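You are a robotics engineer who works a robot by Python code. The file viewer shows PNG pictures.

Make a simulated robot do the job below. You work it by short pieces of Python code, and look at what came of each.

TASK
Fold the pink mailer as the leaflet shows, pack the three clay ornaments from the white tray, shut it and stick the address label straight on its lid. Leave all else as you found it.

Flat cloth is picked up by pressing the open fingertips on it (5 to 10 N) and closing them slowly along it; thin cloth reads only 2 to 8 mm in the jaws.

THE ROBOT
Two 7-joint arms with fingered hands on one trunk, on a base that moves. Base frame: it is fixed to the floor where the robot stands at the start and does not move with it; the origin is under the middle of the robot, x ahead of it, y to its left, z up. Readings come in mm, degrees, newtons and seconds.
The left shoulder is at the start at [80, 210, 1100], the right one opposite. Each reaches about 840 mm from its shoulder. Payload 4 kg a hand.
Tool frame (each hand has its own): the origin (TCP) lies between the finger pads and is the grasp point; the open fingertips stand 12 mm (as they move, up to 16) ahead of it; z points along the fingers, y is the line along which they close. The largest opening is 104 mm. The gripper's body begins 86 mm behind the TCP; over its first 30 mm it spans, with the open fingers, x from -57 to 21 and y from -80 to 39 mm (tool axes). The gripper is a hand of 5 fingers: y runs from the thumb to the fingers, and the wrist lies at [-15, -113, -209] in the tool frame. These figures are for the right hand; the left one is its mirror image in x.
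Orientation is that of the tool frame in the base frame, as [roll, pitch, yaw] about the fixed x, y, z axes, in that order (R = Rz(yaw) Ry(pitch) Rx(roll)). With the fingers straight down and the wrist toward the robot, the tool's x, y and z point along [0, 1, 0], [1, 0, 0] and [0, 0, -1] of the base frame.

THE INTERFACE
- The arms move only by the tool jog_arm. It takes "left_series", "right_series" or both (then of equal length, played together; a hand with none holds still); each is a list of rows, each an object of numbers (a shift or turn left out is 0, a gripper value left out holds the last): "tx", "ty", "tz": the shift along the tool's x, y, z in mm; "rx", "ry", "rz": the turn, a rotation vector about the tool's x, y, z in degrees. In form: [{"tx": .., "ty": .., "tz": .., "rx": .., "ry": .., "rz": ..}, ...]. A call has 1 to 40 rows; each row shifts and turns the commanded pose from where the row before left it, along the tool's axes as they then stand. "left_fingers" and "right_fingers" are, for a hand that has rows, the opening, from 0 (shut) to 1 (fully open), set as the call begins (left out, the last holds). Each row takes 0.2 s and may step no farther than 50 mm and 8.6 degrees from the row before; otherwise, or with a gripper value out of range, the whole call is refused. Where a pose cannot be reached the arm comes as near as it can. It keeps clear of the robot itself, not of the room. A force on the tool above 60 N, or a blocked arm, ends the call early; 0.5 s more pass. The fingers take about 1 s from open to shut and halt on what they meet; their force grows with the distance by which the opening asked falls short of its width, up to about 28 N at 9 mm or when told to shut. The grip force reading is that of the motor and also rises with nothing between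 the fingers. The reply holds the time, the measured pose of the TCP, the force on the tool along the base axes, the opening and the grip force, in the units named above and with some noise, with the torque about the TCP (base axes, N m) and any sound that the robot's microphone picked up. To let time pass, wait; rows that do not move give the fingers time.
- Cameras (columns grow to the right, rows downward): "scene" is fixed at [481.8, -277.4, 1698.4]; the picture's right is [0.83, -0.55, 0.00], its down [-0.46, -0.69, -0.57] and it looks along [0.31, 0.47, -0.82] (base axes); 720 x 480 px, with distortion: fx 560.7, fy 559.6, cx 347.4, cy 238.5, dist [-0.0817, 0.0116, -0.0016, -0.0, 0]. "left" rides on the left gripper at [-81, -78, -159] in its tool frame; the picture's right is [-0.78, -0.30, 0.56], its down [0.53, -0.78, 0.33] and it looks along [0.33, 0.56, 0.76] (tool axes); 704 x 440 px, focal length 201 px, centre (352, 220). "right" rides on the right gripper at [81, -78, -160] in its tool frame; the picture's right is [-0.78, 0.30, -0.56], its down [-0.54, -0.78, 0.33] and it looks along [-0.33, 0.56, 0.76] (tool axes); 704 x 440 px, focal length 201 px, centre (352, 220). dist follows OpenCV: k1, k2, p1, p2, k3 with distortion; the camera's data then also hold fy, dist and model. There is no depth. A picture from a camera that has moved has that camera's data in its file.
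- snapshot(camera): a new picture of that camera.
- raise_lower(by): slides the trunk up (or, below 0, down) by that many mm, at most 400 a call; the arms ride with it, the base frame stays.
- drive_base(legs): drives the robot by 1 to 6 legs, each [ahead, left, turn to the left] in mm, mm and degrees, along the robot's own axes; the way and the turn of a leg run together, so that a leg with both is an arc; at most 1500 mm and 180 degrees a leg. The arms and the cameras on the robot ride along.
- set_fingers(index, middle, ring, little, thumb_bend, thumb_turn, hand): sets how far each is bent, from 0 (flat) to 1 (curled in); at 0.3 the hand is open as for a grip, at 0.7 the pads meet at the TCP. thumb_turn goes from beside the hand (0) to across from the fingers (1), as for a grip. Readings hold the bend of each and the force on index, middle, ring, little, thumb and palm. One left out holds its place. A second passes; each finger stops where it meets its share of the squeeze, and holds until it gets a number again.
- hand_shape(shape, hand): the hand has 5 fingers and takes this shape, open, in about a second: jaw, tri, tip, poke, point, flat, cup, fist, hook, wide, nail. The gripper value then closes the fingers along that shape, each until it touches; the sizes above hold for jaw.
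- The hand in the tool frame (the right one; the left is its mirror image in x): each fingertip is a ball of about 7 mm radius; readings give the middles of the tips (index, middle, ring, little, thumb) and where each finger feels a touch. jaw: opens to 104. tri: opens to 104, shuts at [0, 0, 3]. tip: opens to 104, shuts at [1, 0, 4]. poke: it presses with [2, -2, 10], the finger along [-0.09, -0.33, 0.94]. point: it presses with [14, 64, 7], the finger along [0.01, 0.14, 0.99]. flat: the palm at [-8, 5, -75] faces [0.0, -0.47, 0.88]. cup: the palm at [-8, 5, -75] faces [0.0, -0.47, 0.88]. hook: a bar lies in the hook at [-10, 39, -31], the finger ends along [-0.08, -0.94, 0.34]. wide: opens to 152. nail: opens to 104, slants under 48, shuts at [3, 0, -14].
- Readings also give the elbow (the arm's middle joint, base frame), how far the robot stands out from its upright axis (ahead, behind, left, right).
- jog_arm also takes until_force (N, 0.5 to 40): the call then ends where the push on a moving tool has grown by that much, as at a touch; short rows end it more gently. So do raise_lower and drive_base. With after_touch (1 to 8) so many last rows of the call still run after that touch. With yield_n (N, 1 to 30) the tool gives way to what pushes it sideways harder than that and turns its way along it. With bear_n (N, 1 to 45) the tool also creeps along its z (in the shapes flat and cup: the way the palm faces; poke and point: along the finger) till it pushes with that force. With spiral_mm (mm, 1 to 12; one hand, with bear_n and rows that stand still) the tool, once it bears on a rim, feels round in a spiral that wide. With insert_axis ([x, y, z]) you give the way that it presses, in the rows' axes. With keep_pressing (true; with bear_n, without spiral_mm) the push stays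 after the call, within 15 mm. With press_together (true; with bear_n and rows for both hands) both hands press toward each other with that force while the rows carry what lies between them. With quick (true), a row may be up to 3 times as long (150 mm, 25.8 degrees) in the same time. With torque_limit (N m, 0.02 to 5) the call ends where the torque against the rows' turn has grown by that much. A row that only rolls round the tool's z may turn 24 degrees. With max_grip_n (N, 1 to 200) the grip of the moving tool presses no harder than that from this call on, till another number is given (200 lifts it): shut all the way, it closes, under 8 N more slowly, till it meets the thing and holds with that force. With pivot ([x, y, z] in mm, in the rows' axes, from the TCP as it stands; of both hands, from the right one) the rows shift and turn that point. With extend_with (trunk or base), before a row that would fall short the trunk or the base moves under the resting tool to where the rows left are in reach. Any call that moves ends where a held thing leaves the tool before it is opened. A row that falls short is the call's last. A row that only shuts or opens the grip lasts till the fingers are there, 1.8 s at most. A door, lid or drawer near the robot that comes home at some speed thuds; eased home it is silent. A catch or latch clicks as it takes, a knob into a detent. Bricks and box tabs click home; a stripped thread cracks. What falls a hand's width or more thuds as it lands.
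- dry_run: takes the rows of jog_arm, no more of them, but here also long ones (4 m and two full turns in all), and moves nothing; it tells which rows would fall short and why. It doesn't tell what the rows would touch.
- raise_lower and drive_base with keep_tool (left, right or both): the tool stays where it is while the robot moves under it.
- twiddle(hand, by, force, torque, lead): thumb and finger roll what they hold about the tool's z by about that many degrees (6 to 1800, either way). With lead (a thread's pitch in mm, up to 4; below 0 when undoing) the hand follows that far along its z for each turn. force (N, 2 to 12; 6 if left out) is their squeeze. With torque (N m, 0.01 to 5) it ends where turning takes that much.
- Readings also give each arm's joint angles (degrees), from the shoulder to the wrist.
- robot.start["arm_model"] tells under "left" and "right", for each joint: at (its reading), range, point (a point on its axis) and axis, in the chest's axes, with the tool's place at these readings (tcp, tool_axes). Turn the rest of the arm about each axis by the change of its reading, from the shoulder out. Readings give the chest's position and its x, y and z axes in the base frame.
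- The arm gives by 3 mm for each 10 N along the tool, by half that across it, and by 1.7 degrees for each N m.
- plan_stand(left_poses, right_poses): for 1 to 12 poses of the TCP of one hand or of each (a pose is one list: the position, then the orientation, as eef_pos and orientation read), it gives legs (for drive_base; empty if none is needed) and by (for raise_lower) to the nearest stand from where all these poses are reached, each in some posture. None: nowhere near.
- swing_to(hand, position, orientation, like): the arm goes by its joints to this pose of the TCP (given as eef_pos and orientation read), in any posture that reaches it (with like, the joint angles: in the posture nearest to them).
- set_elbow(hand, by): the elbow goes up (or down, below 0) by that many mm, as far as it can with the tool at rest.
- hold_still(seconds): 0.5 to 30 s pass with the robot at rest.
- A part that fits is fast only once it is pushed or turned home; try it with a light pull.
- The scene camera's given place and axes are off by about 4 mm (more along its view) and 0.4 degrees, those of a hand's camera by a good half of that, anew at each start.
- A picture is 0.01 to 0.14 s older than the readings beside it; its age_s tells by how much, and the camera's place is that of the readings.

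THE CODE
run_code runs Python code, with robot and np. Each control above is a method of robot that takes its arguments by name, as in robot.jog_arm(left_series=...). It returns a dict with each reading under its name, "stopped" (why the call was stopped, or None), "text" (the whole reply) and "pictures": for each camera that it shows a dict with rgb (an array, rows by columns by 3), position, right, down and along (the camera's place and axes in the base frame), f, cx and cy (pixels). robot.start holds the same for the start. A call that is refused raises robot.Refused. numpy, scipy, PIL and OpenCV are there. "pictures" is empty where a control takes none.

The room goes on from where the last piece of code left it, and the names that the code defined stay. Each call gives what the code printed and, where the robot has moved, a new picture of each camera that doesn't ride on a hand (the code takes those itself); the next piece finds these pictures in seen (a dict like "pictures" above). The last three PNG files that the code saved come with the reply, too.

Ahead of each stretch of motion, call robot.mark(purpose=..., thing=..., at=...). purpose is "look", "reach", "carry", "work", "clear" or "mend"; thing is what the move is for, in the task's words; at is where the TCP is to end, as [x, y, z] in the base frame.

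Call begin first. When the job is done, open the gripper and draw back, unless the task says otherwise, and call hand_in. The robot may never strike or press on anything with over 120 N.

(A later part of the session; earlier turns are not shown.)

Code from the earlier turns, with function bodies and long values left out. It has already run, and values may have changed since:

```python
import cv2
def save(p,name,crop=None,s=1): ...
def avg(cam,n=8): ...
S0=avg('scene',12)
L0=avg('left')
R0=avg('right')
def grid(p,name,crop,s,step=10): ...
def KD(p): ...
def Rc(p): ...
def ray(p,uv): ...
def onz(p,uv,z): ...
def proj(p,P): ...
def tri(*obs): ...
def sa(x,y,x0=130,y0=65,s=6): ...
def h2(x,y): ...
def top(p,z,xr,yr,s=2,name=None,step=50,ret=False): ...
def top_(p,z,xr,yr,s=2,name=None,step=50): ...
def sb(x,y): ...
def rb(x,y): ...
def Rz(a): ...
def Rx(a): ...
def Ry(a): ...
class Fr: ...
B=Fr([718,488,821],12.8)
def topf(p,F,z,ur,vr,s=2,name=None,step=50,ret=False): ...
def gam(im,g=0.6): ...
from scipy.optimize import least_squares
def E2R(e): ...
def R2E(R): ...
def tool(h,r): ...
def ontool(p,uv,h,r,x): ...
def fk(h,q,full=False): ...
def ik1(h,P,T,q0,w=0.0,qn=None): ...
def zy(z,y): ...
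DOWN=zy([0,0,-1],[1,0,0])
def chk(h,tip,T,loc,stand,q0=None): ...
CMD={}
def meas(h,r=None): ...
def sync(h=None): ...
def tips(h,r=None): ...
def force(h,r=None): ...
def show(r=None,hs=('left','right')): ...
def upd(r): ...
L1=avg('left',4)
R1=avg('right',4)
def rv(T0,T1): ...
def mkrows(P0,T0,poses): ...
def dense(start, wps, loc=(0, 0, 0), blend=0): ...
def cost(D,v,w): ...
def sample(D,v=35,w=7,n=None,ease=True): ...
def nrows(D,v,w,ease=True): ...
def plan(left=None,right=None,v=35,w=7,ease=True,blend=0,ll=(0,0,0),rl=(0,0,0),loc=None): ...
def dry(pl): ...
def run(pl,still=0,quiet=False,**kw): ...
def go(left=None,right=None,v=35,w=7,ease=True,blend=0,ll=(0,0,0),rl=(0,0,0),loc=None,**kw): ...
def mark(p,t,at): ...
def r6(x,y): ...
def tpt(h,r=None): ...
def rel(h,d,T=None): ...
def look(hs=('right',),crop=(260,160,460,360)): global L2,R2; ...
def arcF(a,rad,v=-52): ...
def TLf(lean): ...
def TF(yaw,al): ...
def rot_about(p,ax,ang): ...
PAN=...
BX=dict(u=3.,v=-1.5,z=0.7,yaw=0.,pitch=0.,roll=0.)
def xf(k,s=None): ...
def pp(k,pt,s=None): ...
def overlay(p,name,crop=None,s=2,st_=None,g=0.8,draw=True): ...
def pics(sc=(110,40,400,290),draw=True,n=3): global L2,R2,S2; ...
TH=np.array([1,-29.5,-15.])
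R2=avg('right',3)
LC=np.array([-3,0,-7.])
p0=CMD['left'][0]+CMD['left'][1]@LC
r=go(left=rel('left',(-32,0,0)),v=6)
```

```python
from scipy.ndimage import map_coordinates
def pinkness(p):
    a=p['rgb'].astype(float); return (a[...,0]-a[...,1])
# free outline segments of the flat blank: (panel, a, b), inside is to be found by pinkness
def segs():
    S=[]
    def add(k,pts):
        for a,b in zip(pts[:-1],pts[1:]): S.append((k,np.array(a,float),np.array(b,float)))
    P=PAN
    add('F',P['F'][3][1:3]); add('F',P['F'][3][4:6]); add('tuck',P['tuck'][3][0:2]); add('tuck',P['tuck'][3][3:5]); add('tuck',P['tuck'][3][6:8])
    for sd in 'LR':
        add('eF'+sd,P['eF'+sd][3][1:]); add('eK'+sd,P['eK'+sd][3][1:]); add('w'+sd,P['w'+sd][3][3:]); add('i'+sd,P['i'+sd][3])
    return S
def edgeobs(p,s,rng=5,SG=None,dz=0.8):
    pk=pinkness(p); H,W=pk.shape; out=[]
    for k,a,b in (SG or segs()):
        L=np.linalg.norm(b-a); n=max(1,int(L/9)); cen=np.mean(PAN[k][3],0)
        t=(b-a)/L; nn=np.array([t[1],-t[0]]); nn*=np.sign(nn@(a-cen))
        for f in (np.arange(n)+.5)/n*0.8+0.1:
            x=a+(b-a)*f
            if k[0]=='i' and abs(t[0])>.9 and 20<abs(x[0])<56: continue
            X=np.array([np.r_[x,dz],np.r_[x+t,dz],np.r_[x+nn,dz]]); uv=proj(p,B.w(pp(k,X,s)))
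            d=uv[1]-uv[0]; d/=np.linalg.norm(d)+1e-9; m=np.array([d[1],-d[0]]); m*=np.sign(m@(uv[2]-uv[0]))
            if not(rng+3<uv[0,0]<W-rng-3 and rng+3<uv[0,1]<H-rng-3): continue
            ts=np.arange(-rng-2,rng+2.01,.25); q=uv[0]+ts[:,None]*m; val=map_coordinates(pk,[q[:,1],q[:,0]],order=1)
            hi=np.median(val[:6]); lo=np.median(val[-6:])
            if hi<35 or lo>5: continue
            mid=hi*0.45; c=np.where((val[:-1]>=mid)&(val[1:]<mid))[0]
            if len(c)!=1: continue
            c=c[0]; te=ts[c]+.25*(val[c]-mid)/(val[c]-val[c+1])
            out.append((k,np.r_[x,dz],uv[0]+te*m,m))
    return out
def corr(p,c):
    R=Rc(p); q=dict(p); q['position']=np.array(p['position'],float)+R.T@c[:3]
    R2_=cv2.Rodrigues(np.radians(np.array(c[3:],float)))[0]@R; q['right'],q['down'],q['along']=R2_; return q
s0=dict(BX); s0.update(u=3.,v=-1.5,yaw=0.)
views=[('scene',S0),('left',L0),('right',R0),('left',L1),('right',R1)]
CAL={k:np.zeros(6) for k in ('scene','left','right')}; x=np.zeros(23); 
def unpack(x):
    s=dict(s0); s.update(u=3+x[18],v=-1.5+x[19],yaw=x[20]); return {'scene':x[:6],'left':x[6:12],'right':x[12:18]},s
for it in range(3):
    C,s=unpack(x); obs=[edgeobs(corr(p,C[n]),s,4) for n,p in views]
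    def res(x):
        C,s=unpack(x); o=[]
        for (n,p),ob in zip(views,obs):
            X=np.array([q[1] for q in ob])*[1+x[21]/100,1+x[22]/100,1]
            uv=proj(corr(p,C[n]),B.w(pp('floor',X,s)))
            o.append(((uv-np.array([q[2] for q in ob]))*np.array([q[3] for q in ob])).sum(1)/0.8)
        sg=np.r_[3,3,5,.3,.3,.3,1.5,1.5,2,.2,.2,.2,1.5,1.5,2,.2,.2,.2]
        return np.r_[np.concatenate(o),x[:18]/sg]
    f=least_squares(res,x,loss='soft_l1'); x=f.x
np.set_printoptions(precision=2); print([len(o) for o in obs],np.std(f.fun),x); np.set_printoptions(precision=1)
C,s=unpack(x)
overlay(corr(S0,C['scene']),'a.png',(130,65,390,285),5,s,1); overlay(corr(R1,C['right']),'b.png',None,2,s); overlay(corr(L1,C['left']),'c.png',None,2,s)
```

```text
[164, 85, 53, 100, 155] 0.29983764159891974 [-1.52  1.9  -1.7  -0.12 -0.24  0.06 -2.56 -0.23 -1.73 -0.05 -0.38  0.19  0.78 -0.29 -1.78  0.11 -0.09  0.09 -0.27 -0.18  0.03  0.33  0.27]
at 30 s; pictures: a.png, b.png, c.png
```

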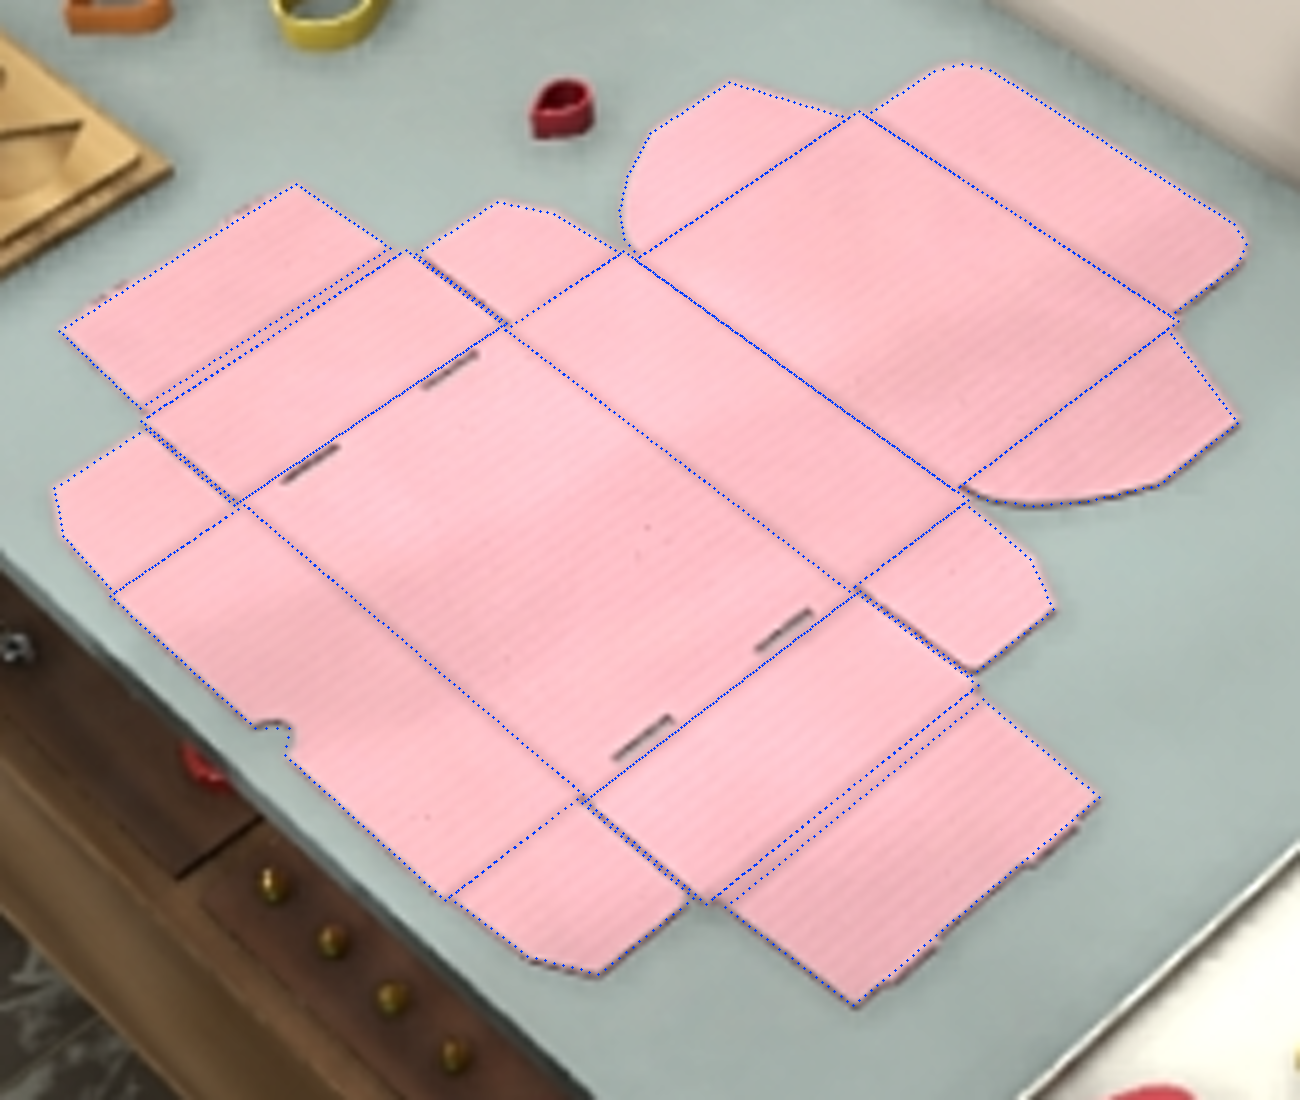

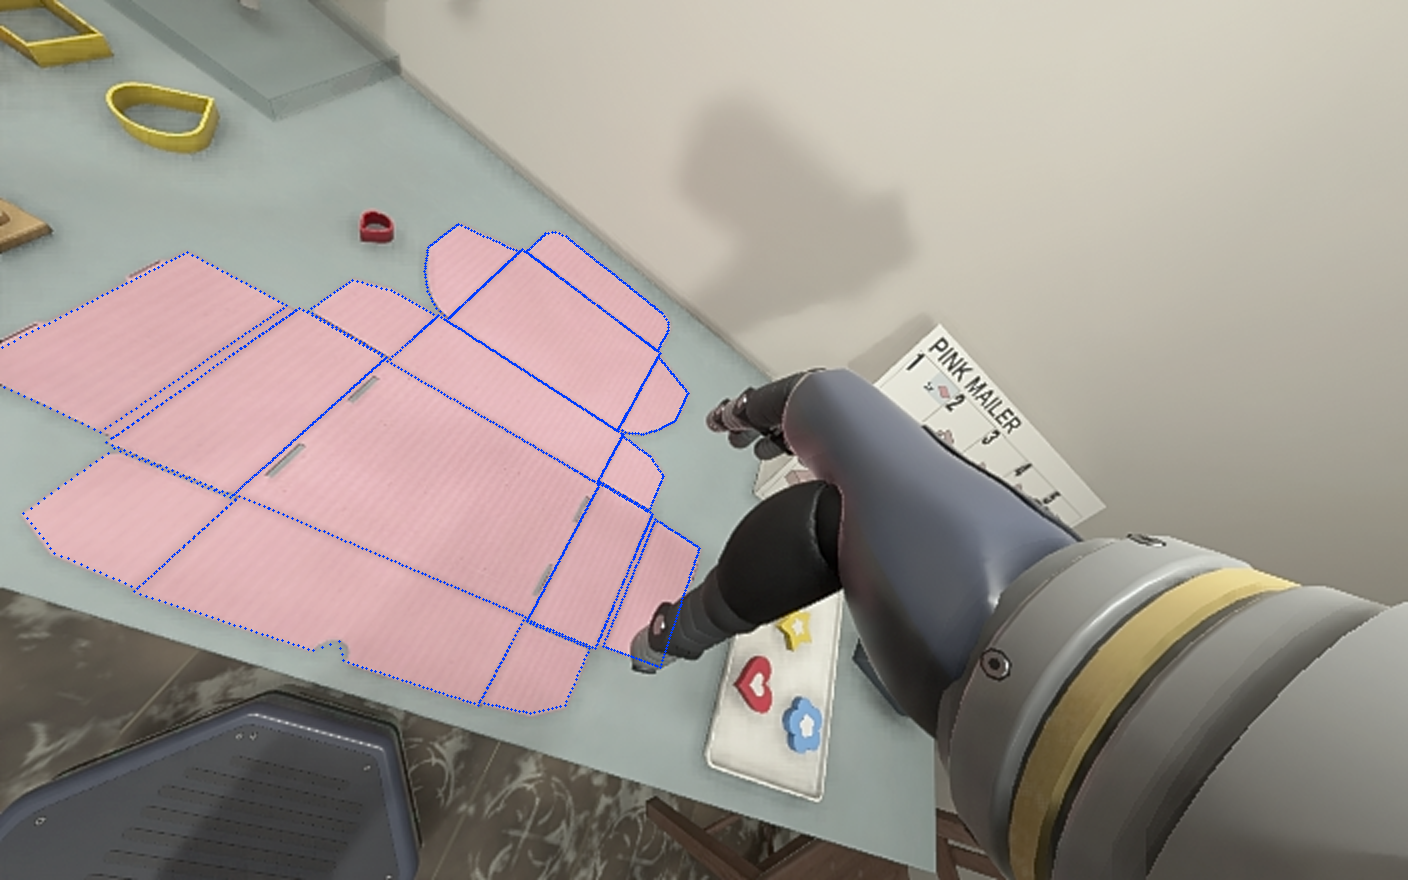

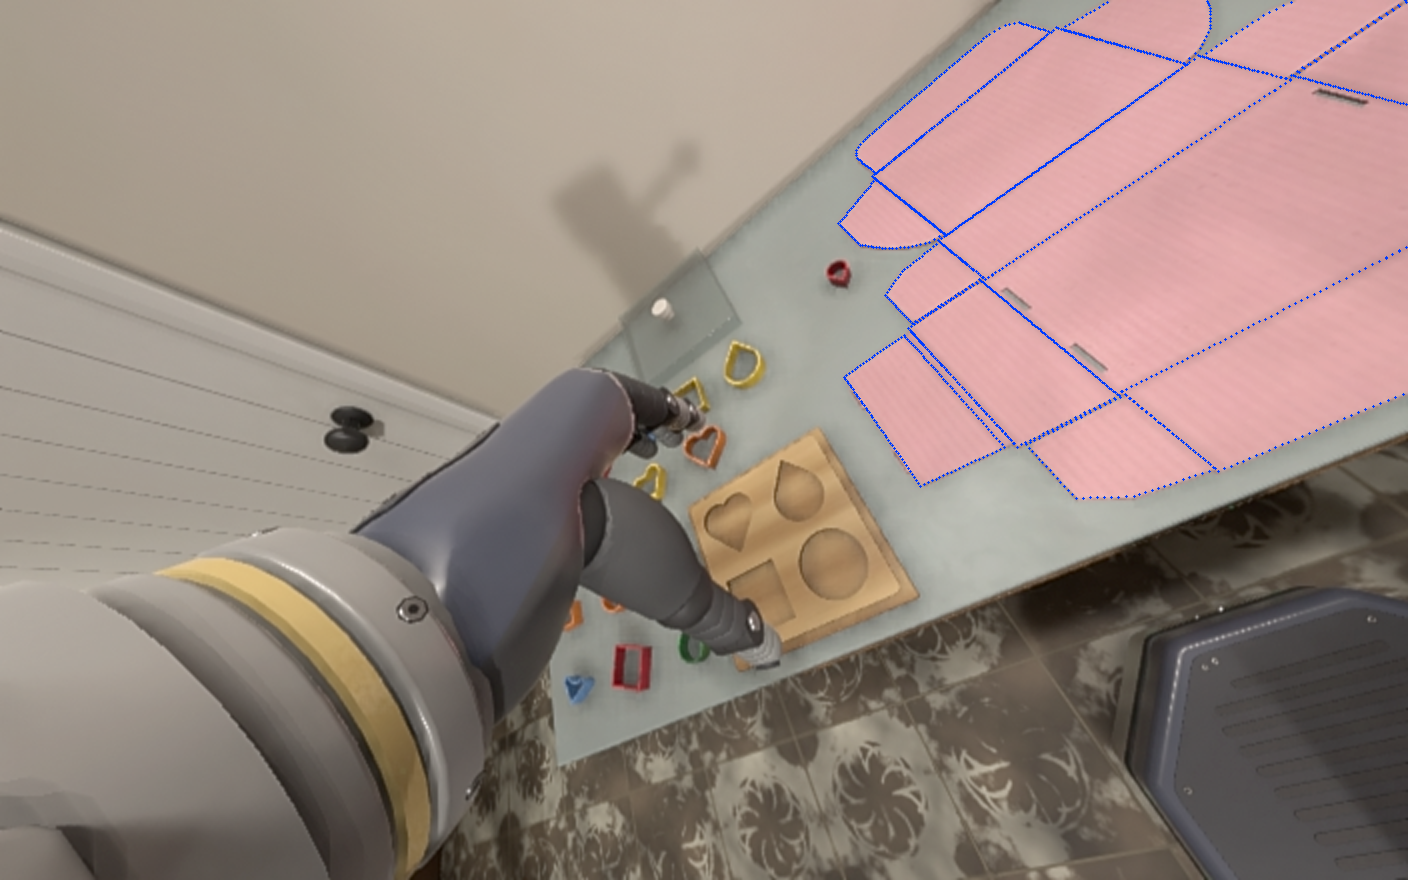

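```python
CAL=C
_avg=avg
def avg(cam,n=3): return corr(_avg(cam,n),CAL[cam])
S0c,L0c,R0c,L1c,R1c=[corr(p,CAL[n]) for n,p in views]
def fit(keys,ps,rngs=(14,8,4,3),SG=None,s=None,dz=0.8):
    s=s if s is not None else BX
    for rg in rngs:
        obs=[edgeobs(p,s,rg,SG,dz) for p in ps]
        x0=np.array([s[k] for k in keys],float)
        def res(x):
            t=dict(s); t.update(zip(keys,x)); o=[(x-x0)/30]; Ms={k:xf(k,t) for k in PAN}
            for p,ob in zip(ps,obs):
                if not ob: continue
                X=np.array([Ms[q[0]][:3,:3]@q[1]+Ms[q[0]][:3,3] for q in ob])
                o.append(((proj(p,B.w(X))-np.array([q[2] for q in ob]))*np.array([q[3] for q in ob])).sum(1))
            return np.concatenate(o)
        f=least_squares(res,x0,loss='cauchy',f_scale=max(0.7,rg/4)); s.update(zip(keys,f.x))
    print('fit',{k:round(float(s[k]),1) for k in keys},[len(o) for o in obs],'rms %.2f'%np.sqrt(np.mean(f.fun**2)))
BX['u']=-10
S2=avg('scene');L2=avg('left');R2=avg('right')
fit(['u','v','yaw'],[S2,L2])
print(pp('F',[(-140.5,-110),(-140.5,110)]))
topf(R1c,B,-0.3,(-180,-100),(-300,300),2.5,'a.png',10)
```

```text
fit {'u': -10.7, 'v': -1.3, 'yaw': 1.5} [149, 64] rms 0.37
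[[-148.3 -114.9    0.7]
 [-154.   105.     0.7]]
at 30 s; pictures: a.png
```

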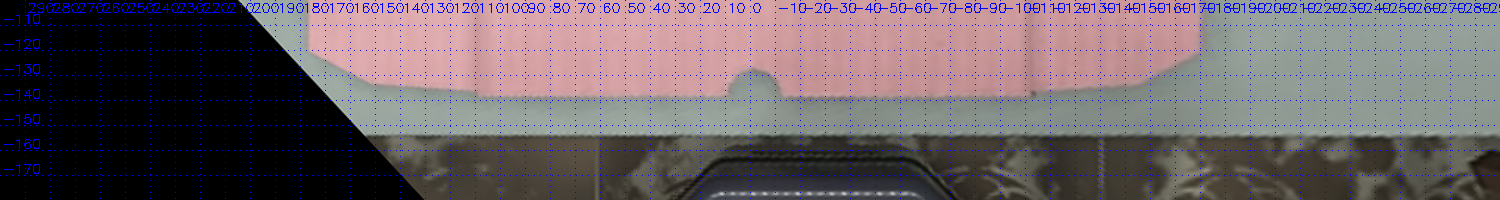

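```python
mark('work','pink mailer',(10,5,0))
sync('left')
r=go(left=[((-45,35,24),None),((30,5,24),None),((42,2,13),None)],ll=LC,v=25,blend=10,left_fingers=0.85,quiet=True)
print(r['left_fingertips'],tips('left')[:,2])
r=run({'left':[CMD['left']]*7},bear_n=18)
r=go(left=rel('left',(-30,0,0)),v=4,bear_n=18,keep_pressing=True)
print(r['left_fingertips'])
S2=avg('scene');L2=avg('left');R2=avg('right'); BX['u']-=15
fit(['u','v','yaw'],[S2,L2])
overlay(S2,'s.png',(110,40,400,290),4,g=1)
```

```text
[[-5.9, 58.5, 0.4], [10.5, 65.5, -1.5], [26.8, 72.5, -8.9], [43.6, 69.3, -27.6], [2.9, -48.7, 2.1]] [12.3 19.  31.  53.7 11.1]
t 32.9 stopped: None | base [211.6, 351.4, 13.0] chest z 1099.1
  TEXT ['left_touch: [[-8.7, 77.1, -1.1], -, -, -, [-0.9, -75.2, -1.3]]', "left joints allow a turn about the tool's z of: [160.0, -140.0]"]
  left P [-35.6  33.1   3.2] cmd-P [-5.9  1.1 10. ] dang 0.2 F [-4.1  2.8 19. ] w 130.8 ff [7.6, 0.0, 0.0, 0.1, 10.5, 0.0] 
     q [38.9, 48.7, -66.8, 98.9, 64.3, -74.9, -48.3] idx [-37.9 -39.2   8.8] thumb [-42.4 106.    8. ]
t 35.2 stopped: None | base [211.7, 351.4, 13.0] chest z 1099.7
  TEXT ['left_still pressing with: 18', 'left_touch: [[-9.0, 77.4, -0.7], -, -, -, [1.8, -77.4, -2.1]]', "left joints allow a turn about the tool's z of: [170.0, -140.0]"]
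  left P [-59.   34.2   1.2] cmd-P [-6.6 -1.1  2. ] dang 0.7 F [10.9 -1.4 25.4] w 129.8 ff [11.2, 0.1, 0.1, 0.0, 14.2, 0.0] 
     q [42.6, 45.3, -68.8, 105.0, 61.6, -75.9, -46.7] idx [-61.3 -38.1   7. ] thumb [-61.5 106.1   6.2]
[[-5.8, 72.1, -6.1], [11.3, 72.0, -4.6], [26.8, 72.5, -8.9], [43.6, 69.3, -27.6], [4.5, -71.7, -5.7]]
fit {'u': -27.9, 'v': -2.2, 'yaw': 0.7} [128, 38] rms 0.33
at 35 s; pictures: scene, s.png
```

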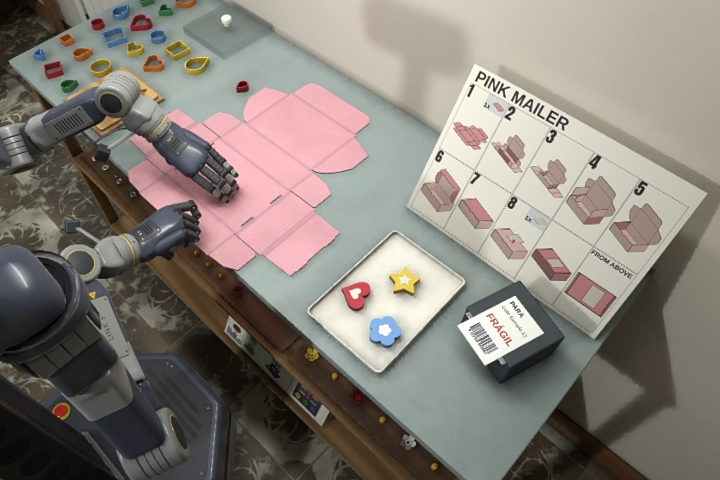

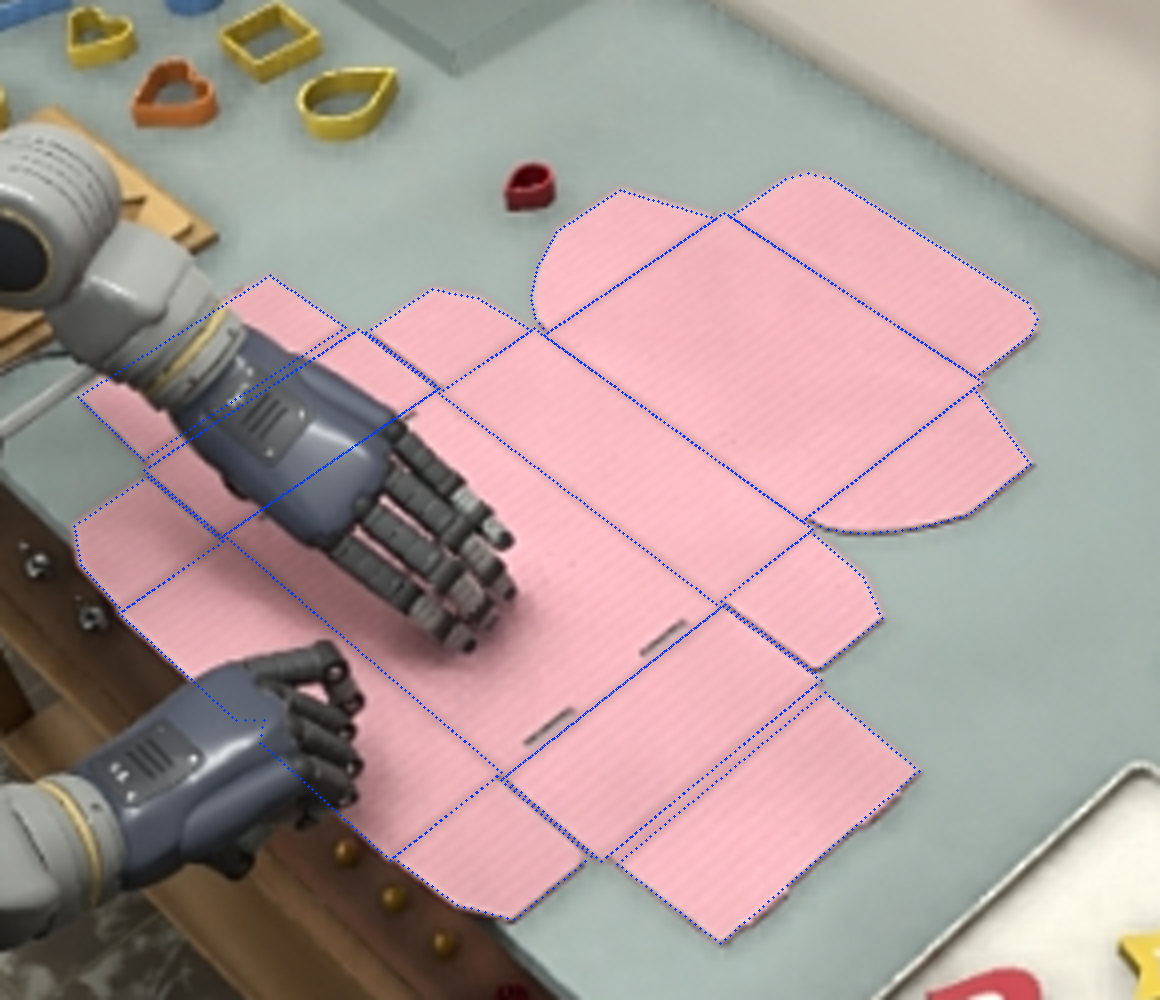

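```python
_run=run
def run(pl,still=0,quiet=False,**kw):
    r=_run(pl,still,quiet,**kw)
    if quiet and r['stopped']: print('!! stopped:',r['stopped'])
    return r
mark('work','pink mailer',(-75,33,0))
r=go(left=rel('left',(-16,0,0)),v=4,bear_n=17)
S2=avg('scene');L2=avg('left'); BX['u']-=10
fit(['u','v','yaw'],[S2,L2])
mark('reach','floor of the pink mailer',(BX['u']+22,40,0))
p=CMD['left'][0]+CMD['left'][1]@LC
r=go(left=[(p+[0,0,20],None),((BX['u']+18,38,24),TLf(10)),((BX['u']+20,38,11),TLf(10))],ll=LC,v=20,blend=8)
print(r['left_fingertips'],tips('left')[:,2])
```

```text
t 36.7 stopped: None | base [211.7, 351.4, 13.0] chest z 1099.6
  TEXT ['left_touch: [[-10.4, 76.4, 0.1], -, -, -, [-1.4, -77.7, -0.6]]', "left joints allow a turn about the tool's z of: [180.0, -130.0]"]
  left P [-75.8  33.    2.9] cmd-P [ 0.8  1.2 -1.7] dang 0.3 F [10.4 -1.4 24. ] w 128.8 ff [10.9, 0.1, 0.0, 0.1, 12.2, 0.1] 
     q [44.5, 43.6, -70.1, 108.5, 60.5, -77.2, -45.5] idx [-78.8 -38.3   7.6] thumb [-80.  106.    6.5]
fit {'u': -45.7, 'v': -1.8, 'yaw': 1.2} [124, 32] rms 0.45
t 38.4 stopped: None | base [211.6, 351.4, 13.0] chest z 1099.1
  TEXT ['left_touch: [[-9.3, 76.0, 0.1], [5.8, 76.5, 1.5], -, -, [-1.3, -73.2, -1.0]]', "left joints allow a turn about the tool's z of: [140.0, -130.0]"]
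  left P [-27.9  38.7   2.3] cmd-P [ 6.4 -0.5  2.3] dang 0.8 F [-4.7  2.1 17.7] w 129.5 ff [4.3, 5.0, 0.0, 0.0, 7.4, 0.1] 
     q [34.2, 52.3, -62.3, 90.1, 71.2, -79.8, -49.4] idx [-30.2 -33.6   7.3] thumb [-34.3 111.9   6.8]
[[-5.9, 72.1, -5.0], [10.7, 73.5, -5.3], [26.8, 72.5, -8.9], [43.6, 69.3, -27.6], [-1.0, -73.3, -5.8]] [ 7.3 10.3 16.5 37.6  6.8]
at 38 s; pictures: scene
```

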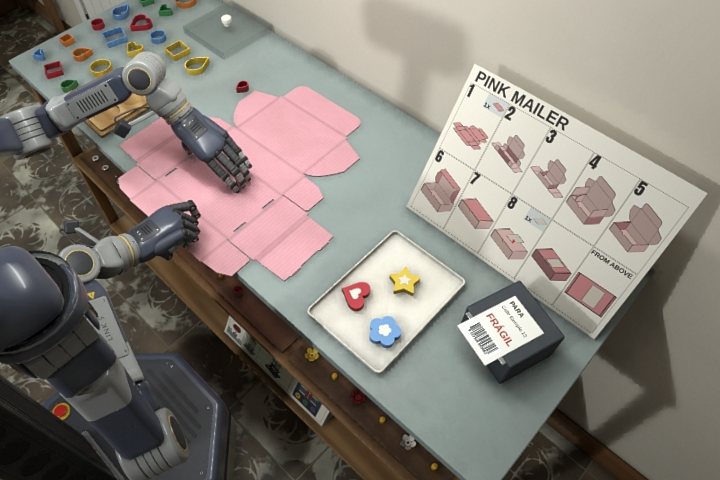

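```python
def sync(h=None):
    for k in ([h] if h else ['left','right']):
        P,T=meas(k); F=force(k); F=F if np.linalg.norm(F)>2 else 0*F
        CMD[k]=(P-T@(np.array([.4,.4,.3])*(T.T@F)),T)
sync('left')
def onp(k,pt,**ang):
    s=dict(BX); s.update(ang); return pp(k,pt,s)
def fw(a,s=59,v=-80,off=9): return onp('F',(-71.5-s,v,-off),F=a)
def tiltF(a): return Ry(-(32-(32-8)*min(1,a/100)))@DOWN
mark('reach','front wall of the pink mailer',(-145,-82,-10))
r=go(right=[((-198,-70,-4),tiltF(0)),((-195,-82,-12),None),(fw(0,off=12.5),None)],rl=TH,v=10,blend=6)
mark('work','front wall of the pink mailer',(-50,-82,45))
for a0,a1 in [(0,15),(15,40)]:
    r=go(right=[(fw(a),tiltF(a)) for a in np.linspace(a0,a1,6)[1:]],rl=TH,v=7)
    print(a1,r['right_finger forces'],tpt('right'))
BX['F']=40
pics()
```

```text
t 41.3 stopped: None | base [211.6, 351.4, 13.0] chest z 1098.9
  TEXT ['left_touch: [[-7.1, 70.2, 1.4], [6.7, 76.0, 4.0], -, -, [-1.3, -73.1, -0.9]]', "right joints allow a turn about the tool's z of: [220.0, -80.0]"]
  right P [-141.6  -85.2   -8.5] cmd-P [ 0.1 -0.2 -0.4] dang 0.2 F [ 0.1 -0.3 -0.1] w 44.1 ff [0.1, 0.0, 0.0, 0.0, 0.1, 0.0] 
     q [-84.0, -21.4, 21.7, 126.3, -54.3, -74.8, 65.9] idx [-124.9  -83.9   19.5] thumb [-174.2  -84.5  -11.3]
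t 42.6 stopped: None | base [211.7, 351.4, 13.0] chest z 1099.1
  TEXT ['left_touch: [[-6.5, 71.5, 1.2], [7.9, 75.1, 2.9], -, -, [-1.7, -72.0, -1.0]]', 'right_touch: [-, -, -, -, [0.8, -26.9, -18.9]]', "right joints allow a turn about the tool's z of: [210.0, -70.0]"]
  right P [-140.   -85.7    7.2] cmd-P [-1.8  0.3  0.9] dang 0.1 F [-0.9 -0.7 -3.7] w 44.6 ff [0.0, 0.0, 0.0, 0.1, 4.2, 0.0] 
     q [-82.5, -16.7, 24.5, 129.6, -48.0, -77.6, 55.7] idx [-121.5  -84.3   34. ] thumb [-172.9  -84.4    4.5]
15 [0.0, 0.0, 0.0, 0.1, 4.2, 0.0] [None, None, None, None, array([-172.6,  -84.9,   11.1])]
t 44.1 stopped: None | base [211.6, 351.3, 13.0] chest z 1099.1
  TEXT ['left_touch: [[-9.1, 75.9, 0.4], [7.9, 75.2, 2.9], -, -, [-0.8, -73.0, -0.8]]', 'right_touch: [-, -, -, -, [2.3, -25.6, -18.7]]', "right joints allow a turn about the tool's z of: [200.0, -90.0]"]
  right P [-132.4  -85.8   28. ] cmd-P [-1.1  0.5  1.1] dang 0.3 F [-2.3 -1.  -4.6] w 43.8 ff [0.0, 0.0, 0.1, 0.0, 5.6, 0.0] 
     q [-79.1, -6.3, 30.4, 132.2, -38.6, -82.5, 39.2] idx [-111.3  -84.4   52.8] thumb [-164.7  -84.9   31. ]
40 [0.0, 0.0, 0.1, 0.0, 5.6, 0.0] [None, None, None, None, array([-163.2,  -83.6,   35.4])]
at 44 s; pictures: scene, s.png, l.png, r.png
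```

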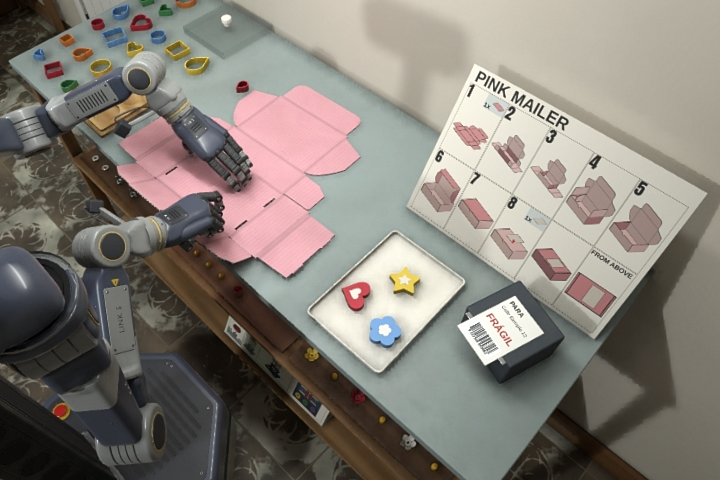

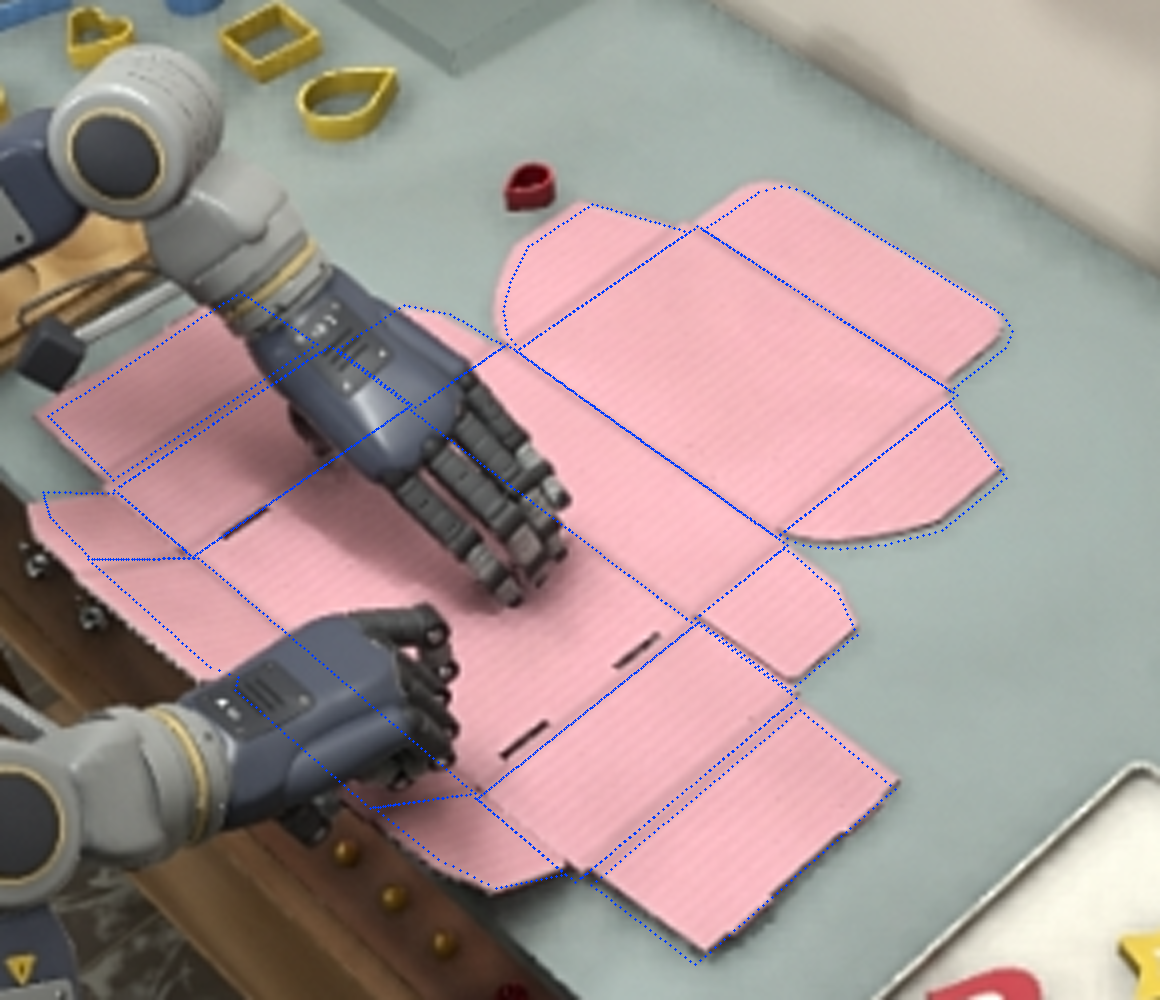

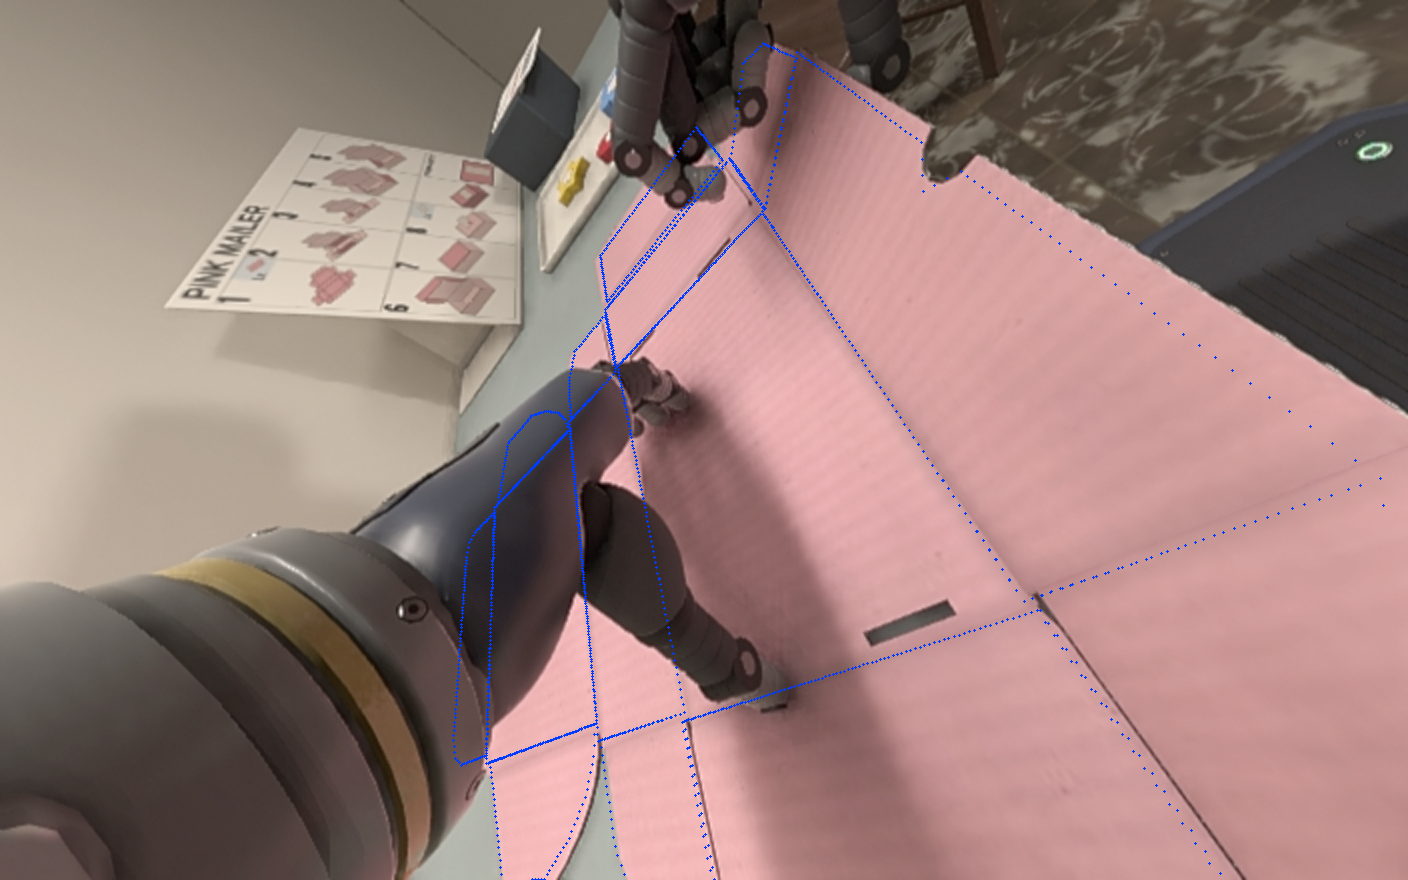

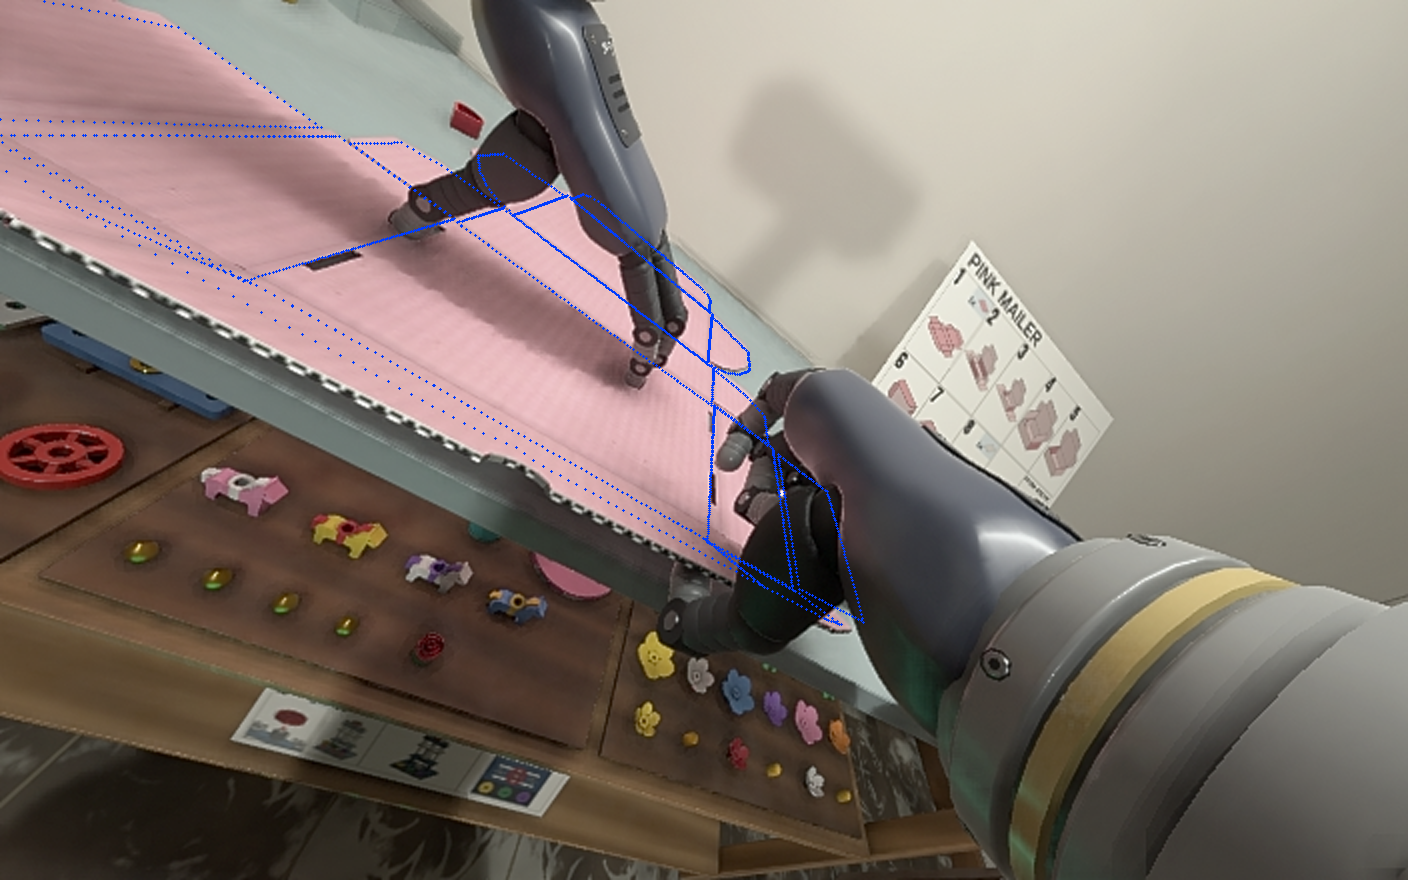

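```python
BX['F']=33
S2=avg('scene');L2=avg('left');R2=avg('right')
fit(['u','v','yaw','z','roll','pitch','F'],[S2,L2])
BX.update(z=0.7,roll=0,pitch=0)
r=go(left=rel('left',(0,0,-2.5)),right=[(fw(a,v=-80+(a-40)*0.5),tiltF(a)) for a in np.linspace(40,80,9)[1:]],rl=TH,v=7)
print(r['right_finger forces'],tpt('right'))
BX['F']=76
S2=avg('scene');L2=avg('left');R2=avg('right')
fit(['u','v','yaw','z','roll','pitch','F'],[S2,L2,R2])
pics()
```

```text
fit {'u': -46.3, 'v': -0.8, 'yaw': 2.5, 'z': 4.1, 'roll': 0.0, 'pitch': -0.7, 'F': 30.2} [118, 38] rms 0.45
t 46.2 stopped: None | base [211.6, 351.4, 13.0] chest z 1099.5
  TEXT ['left_touch: [[-7.3, 70.2, 1.0], [7.3, 75.5, 3.6], -, -, [0.4, -72.3, 0.5]]', 'right_touch: [-, -, -, -, [2.0, -23.5, -15.0]]', "left joints allow a turn about the tool's z of: [140.0, -120.0]", "right joints allow a turn about the tool's z of: [190.0, -80.0]"]
  left P [-25.8  38.1   3.7] cmd-P [-0.5 -0.1 -9.2] dang 0.8 F [-0.8  0.9 23. ] w 128.9 ff [0.9, 12.6, 0.1, 0.1, 9.0, 0.0] 
     q [34.6, 51.8, -62.3, 90.5, 70.7, -79.2, -49.2] idx [-27.2 -31.1   8.7] thumb [-30.8 110.2   9.2]
  right P [-101.1  -65.1   48.8] cmd-P [-1.  -0.6  0.3] dang 0.6 F [-3.7 -0.9 -1.1] w 43.8 ff [0.0, 0.0, 0.1, 0.0, 3.9, 0.1] 
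     q [-71.0, 18.0, 34.7, 124.9, -34.9, -91.5, 16.9] idx [-76.3 -63.7  69.9] thumb [-133.7  -63.3   56.9]
[0.0, 0.0, 0.1, 0.0, 3.9, 0.1] [None, None, None, None, array([-127.5,  -63.2,   58. ])]
fit {'u': -46.7, 'v': -1.5, 'yaw': 2.4, 'z': 2.2, 'roll': -0.0, 'pitch': -0.1, 'F': 80.1} [108, 34, 51] rms 0.40
at 46 s; pictures: scene, s.png, l.png, r.png
```

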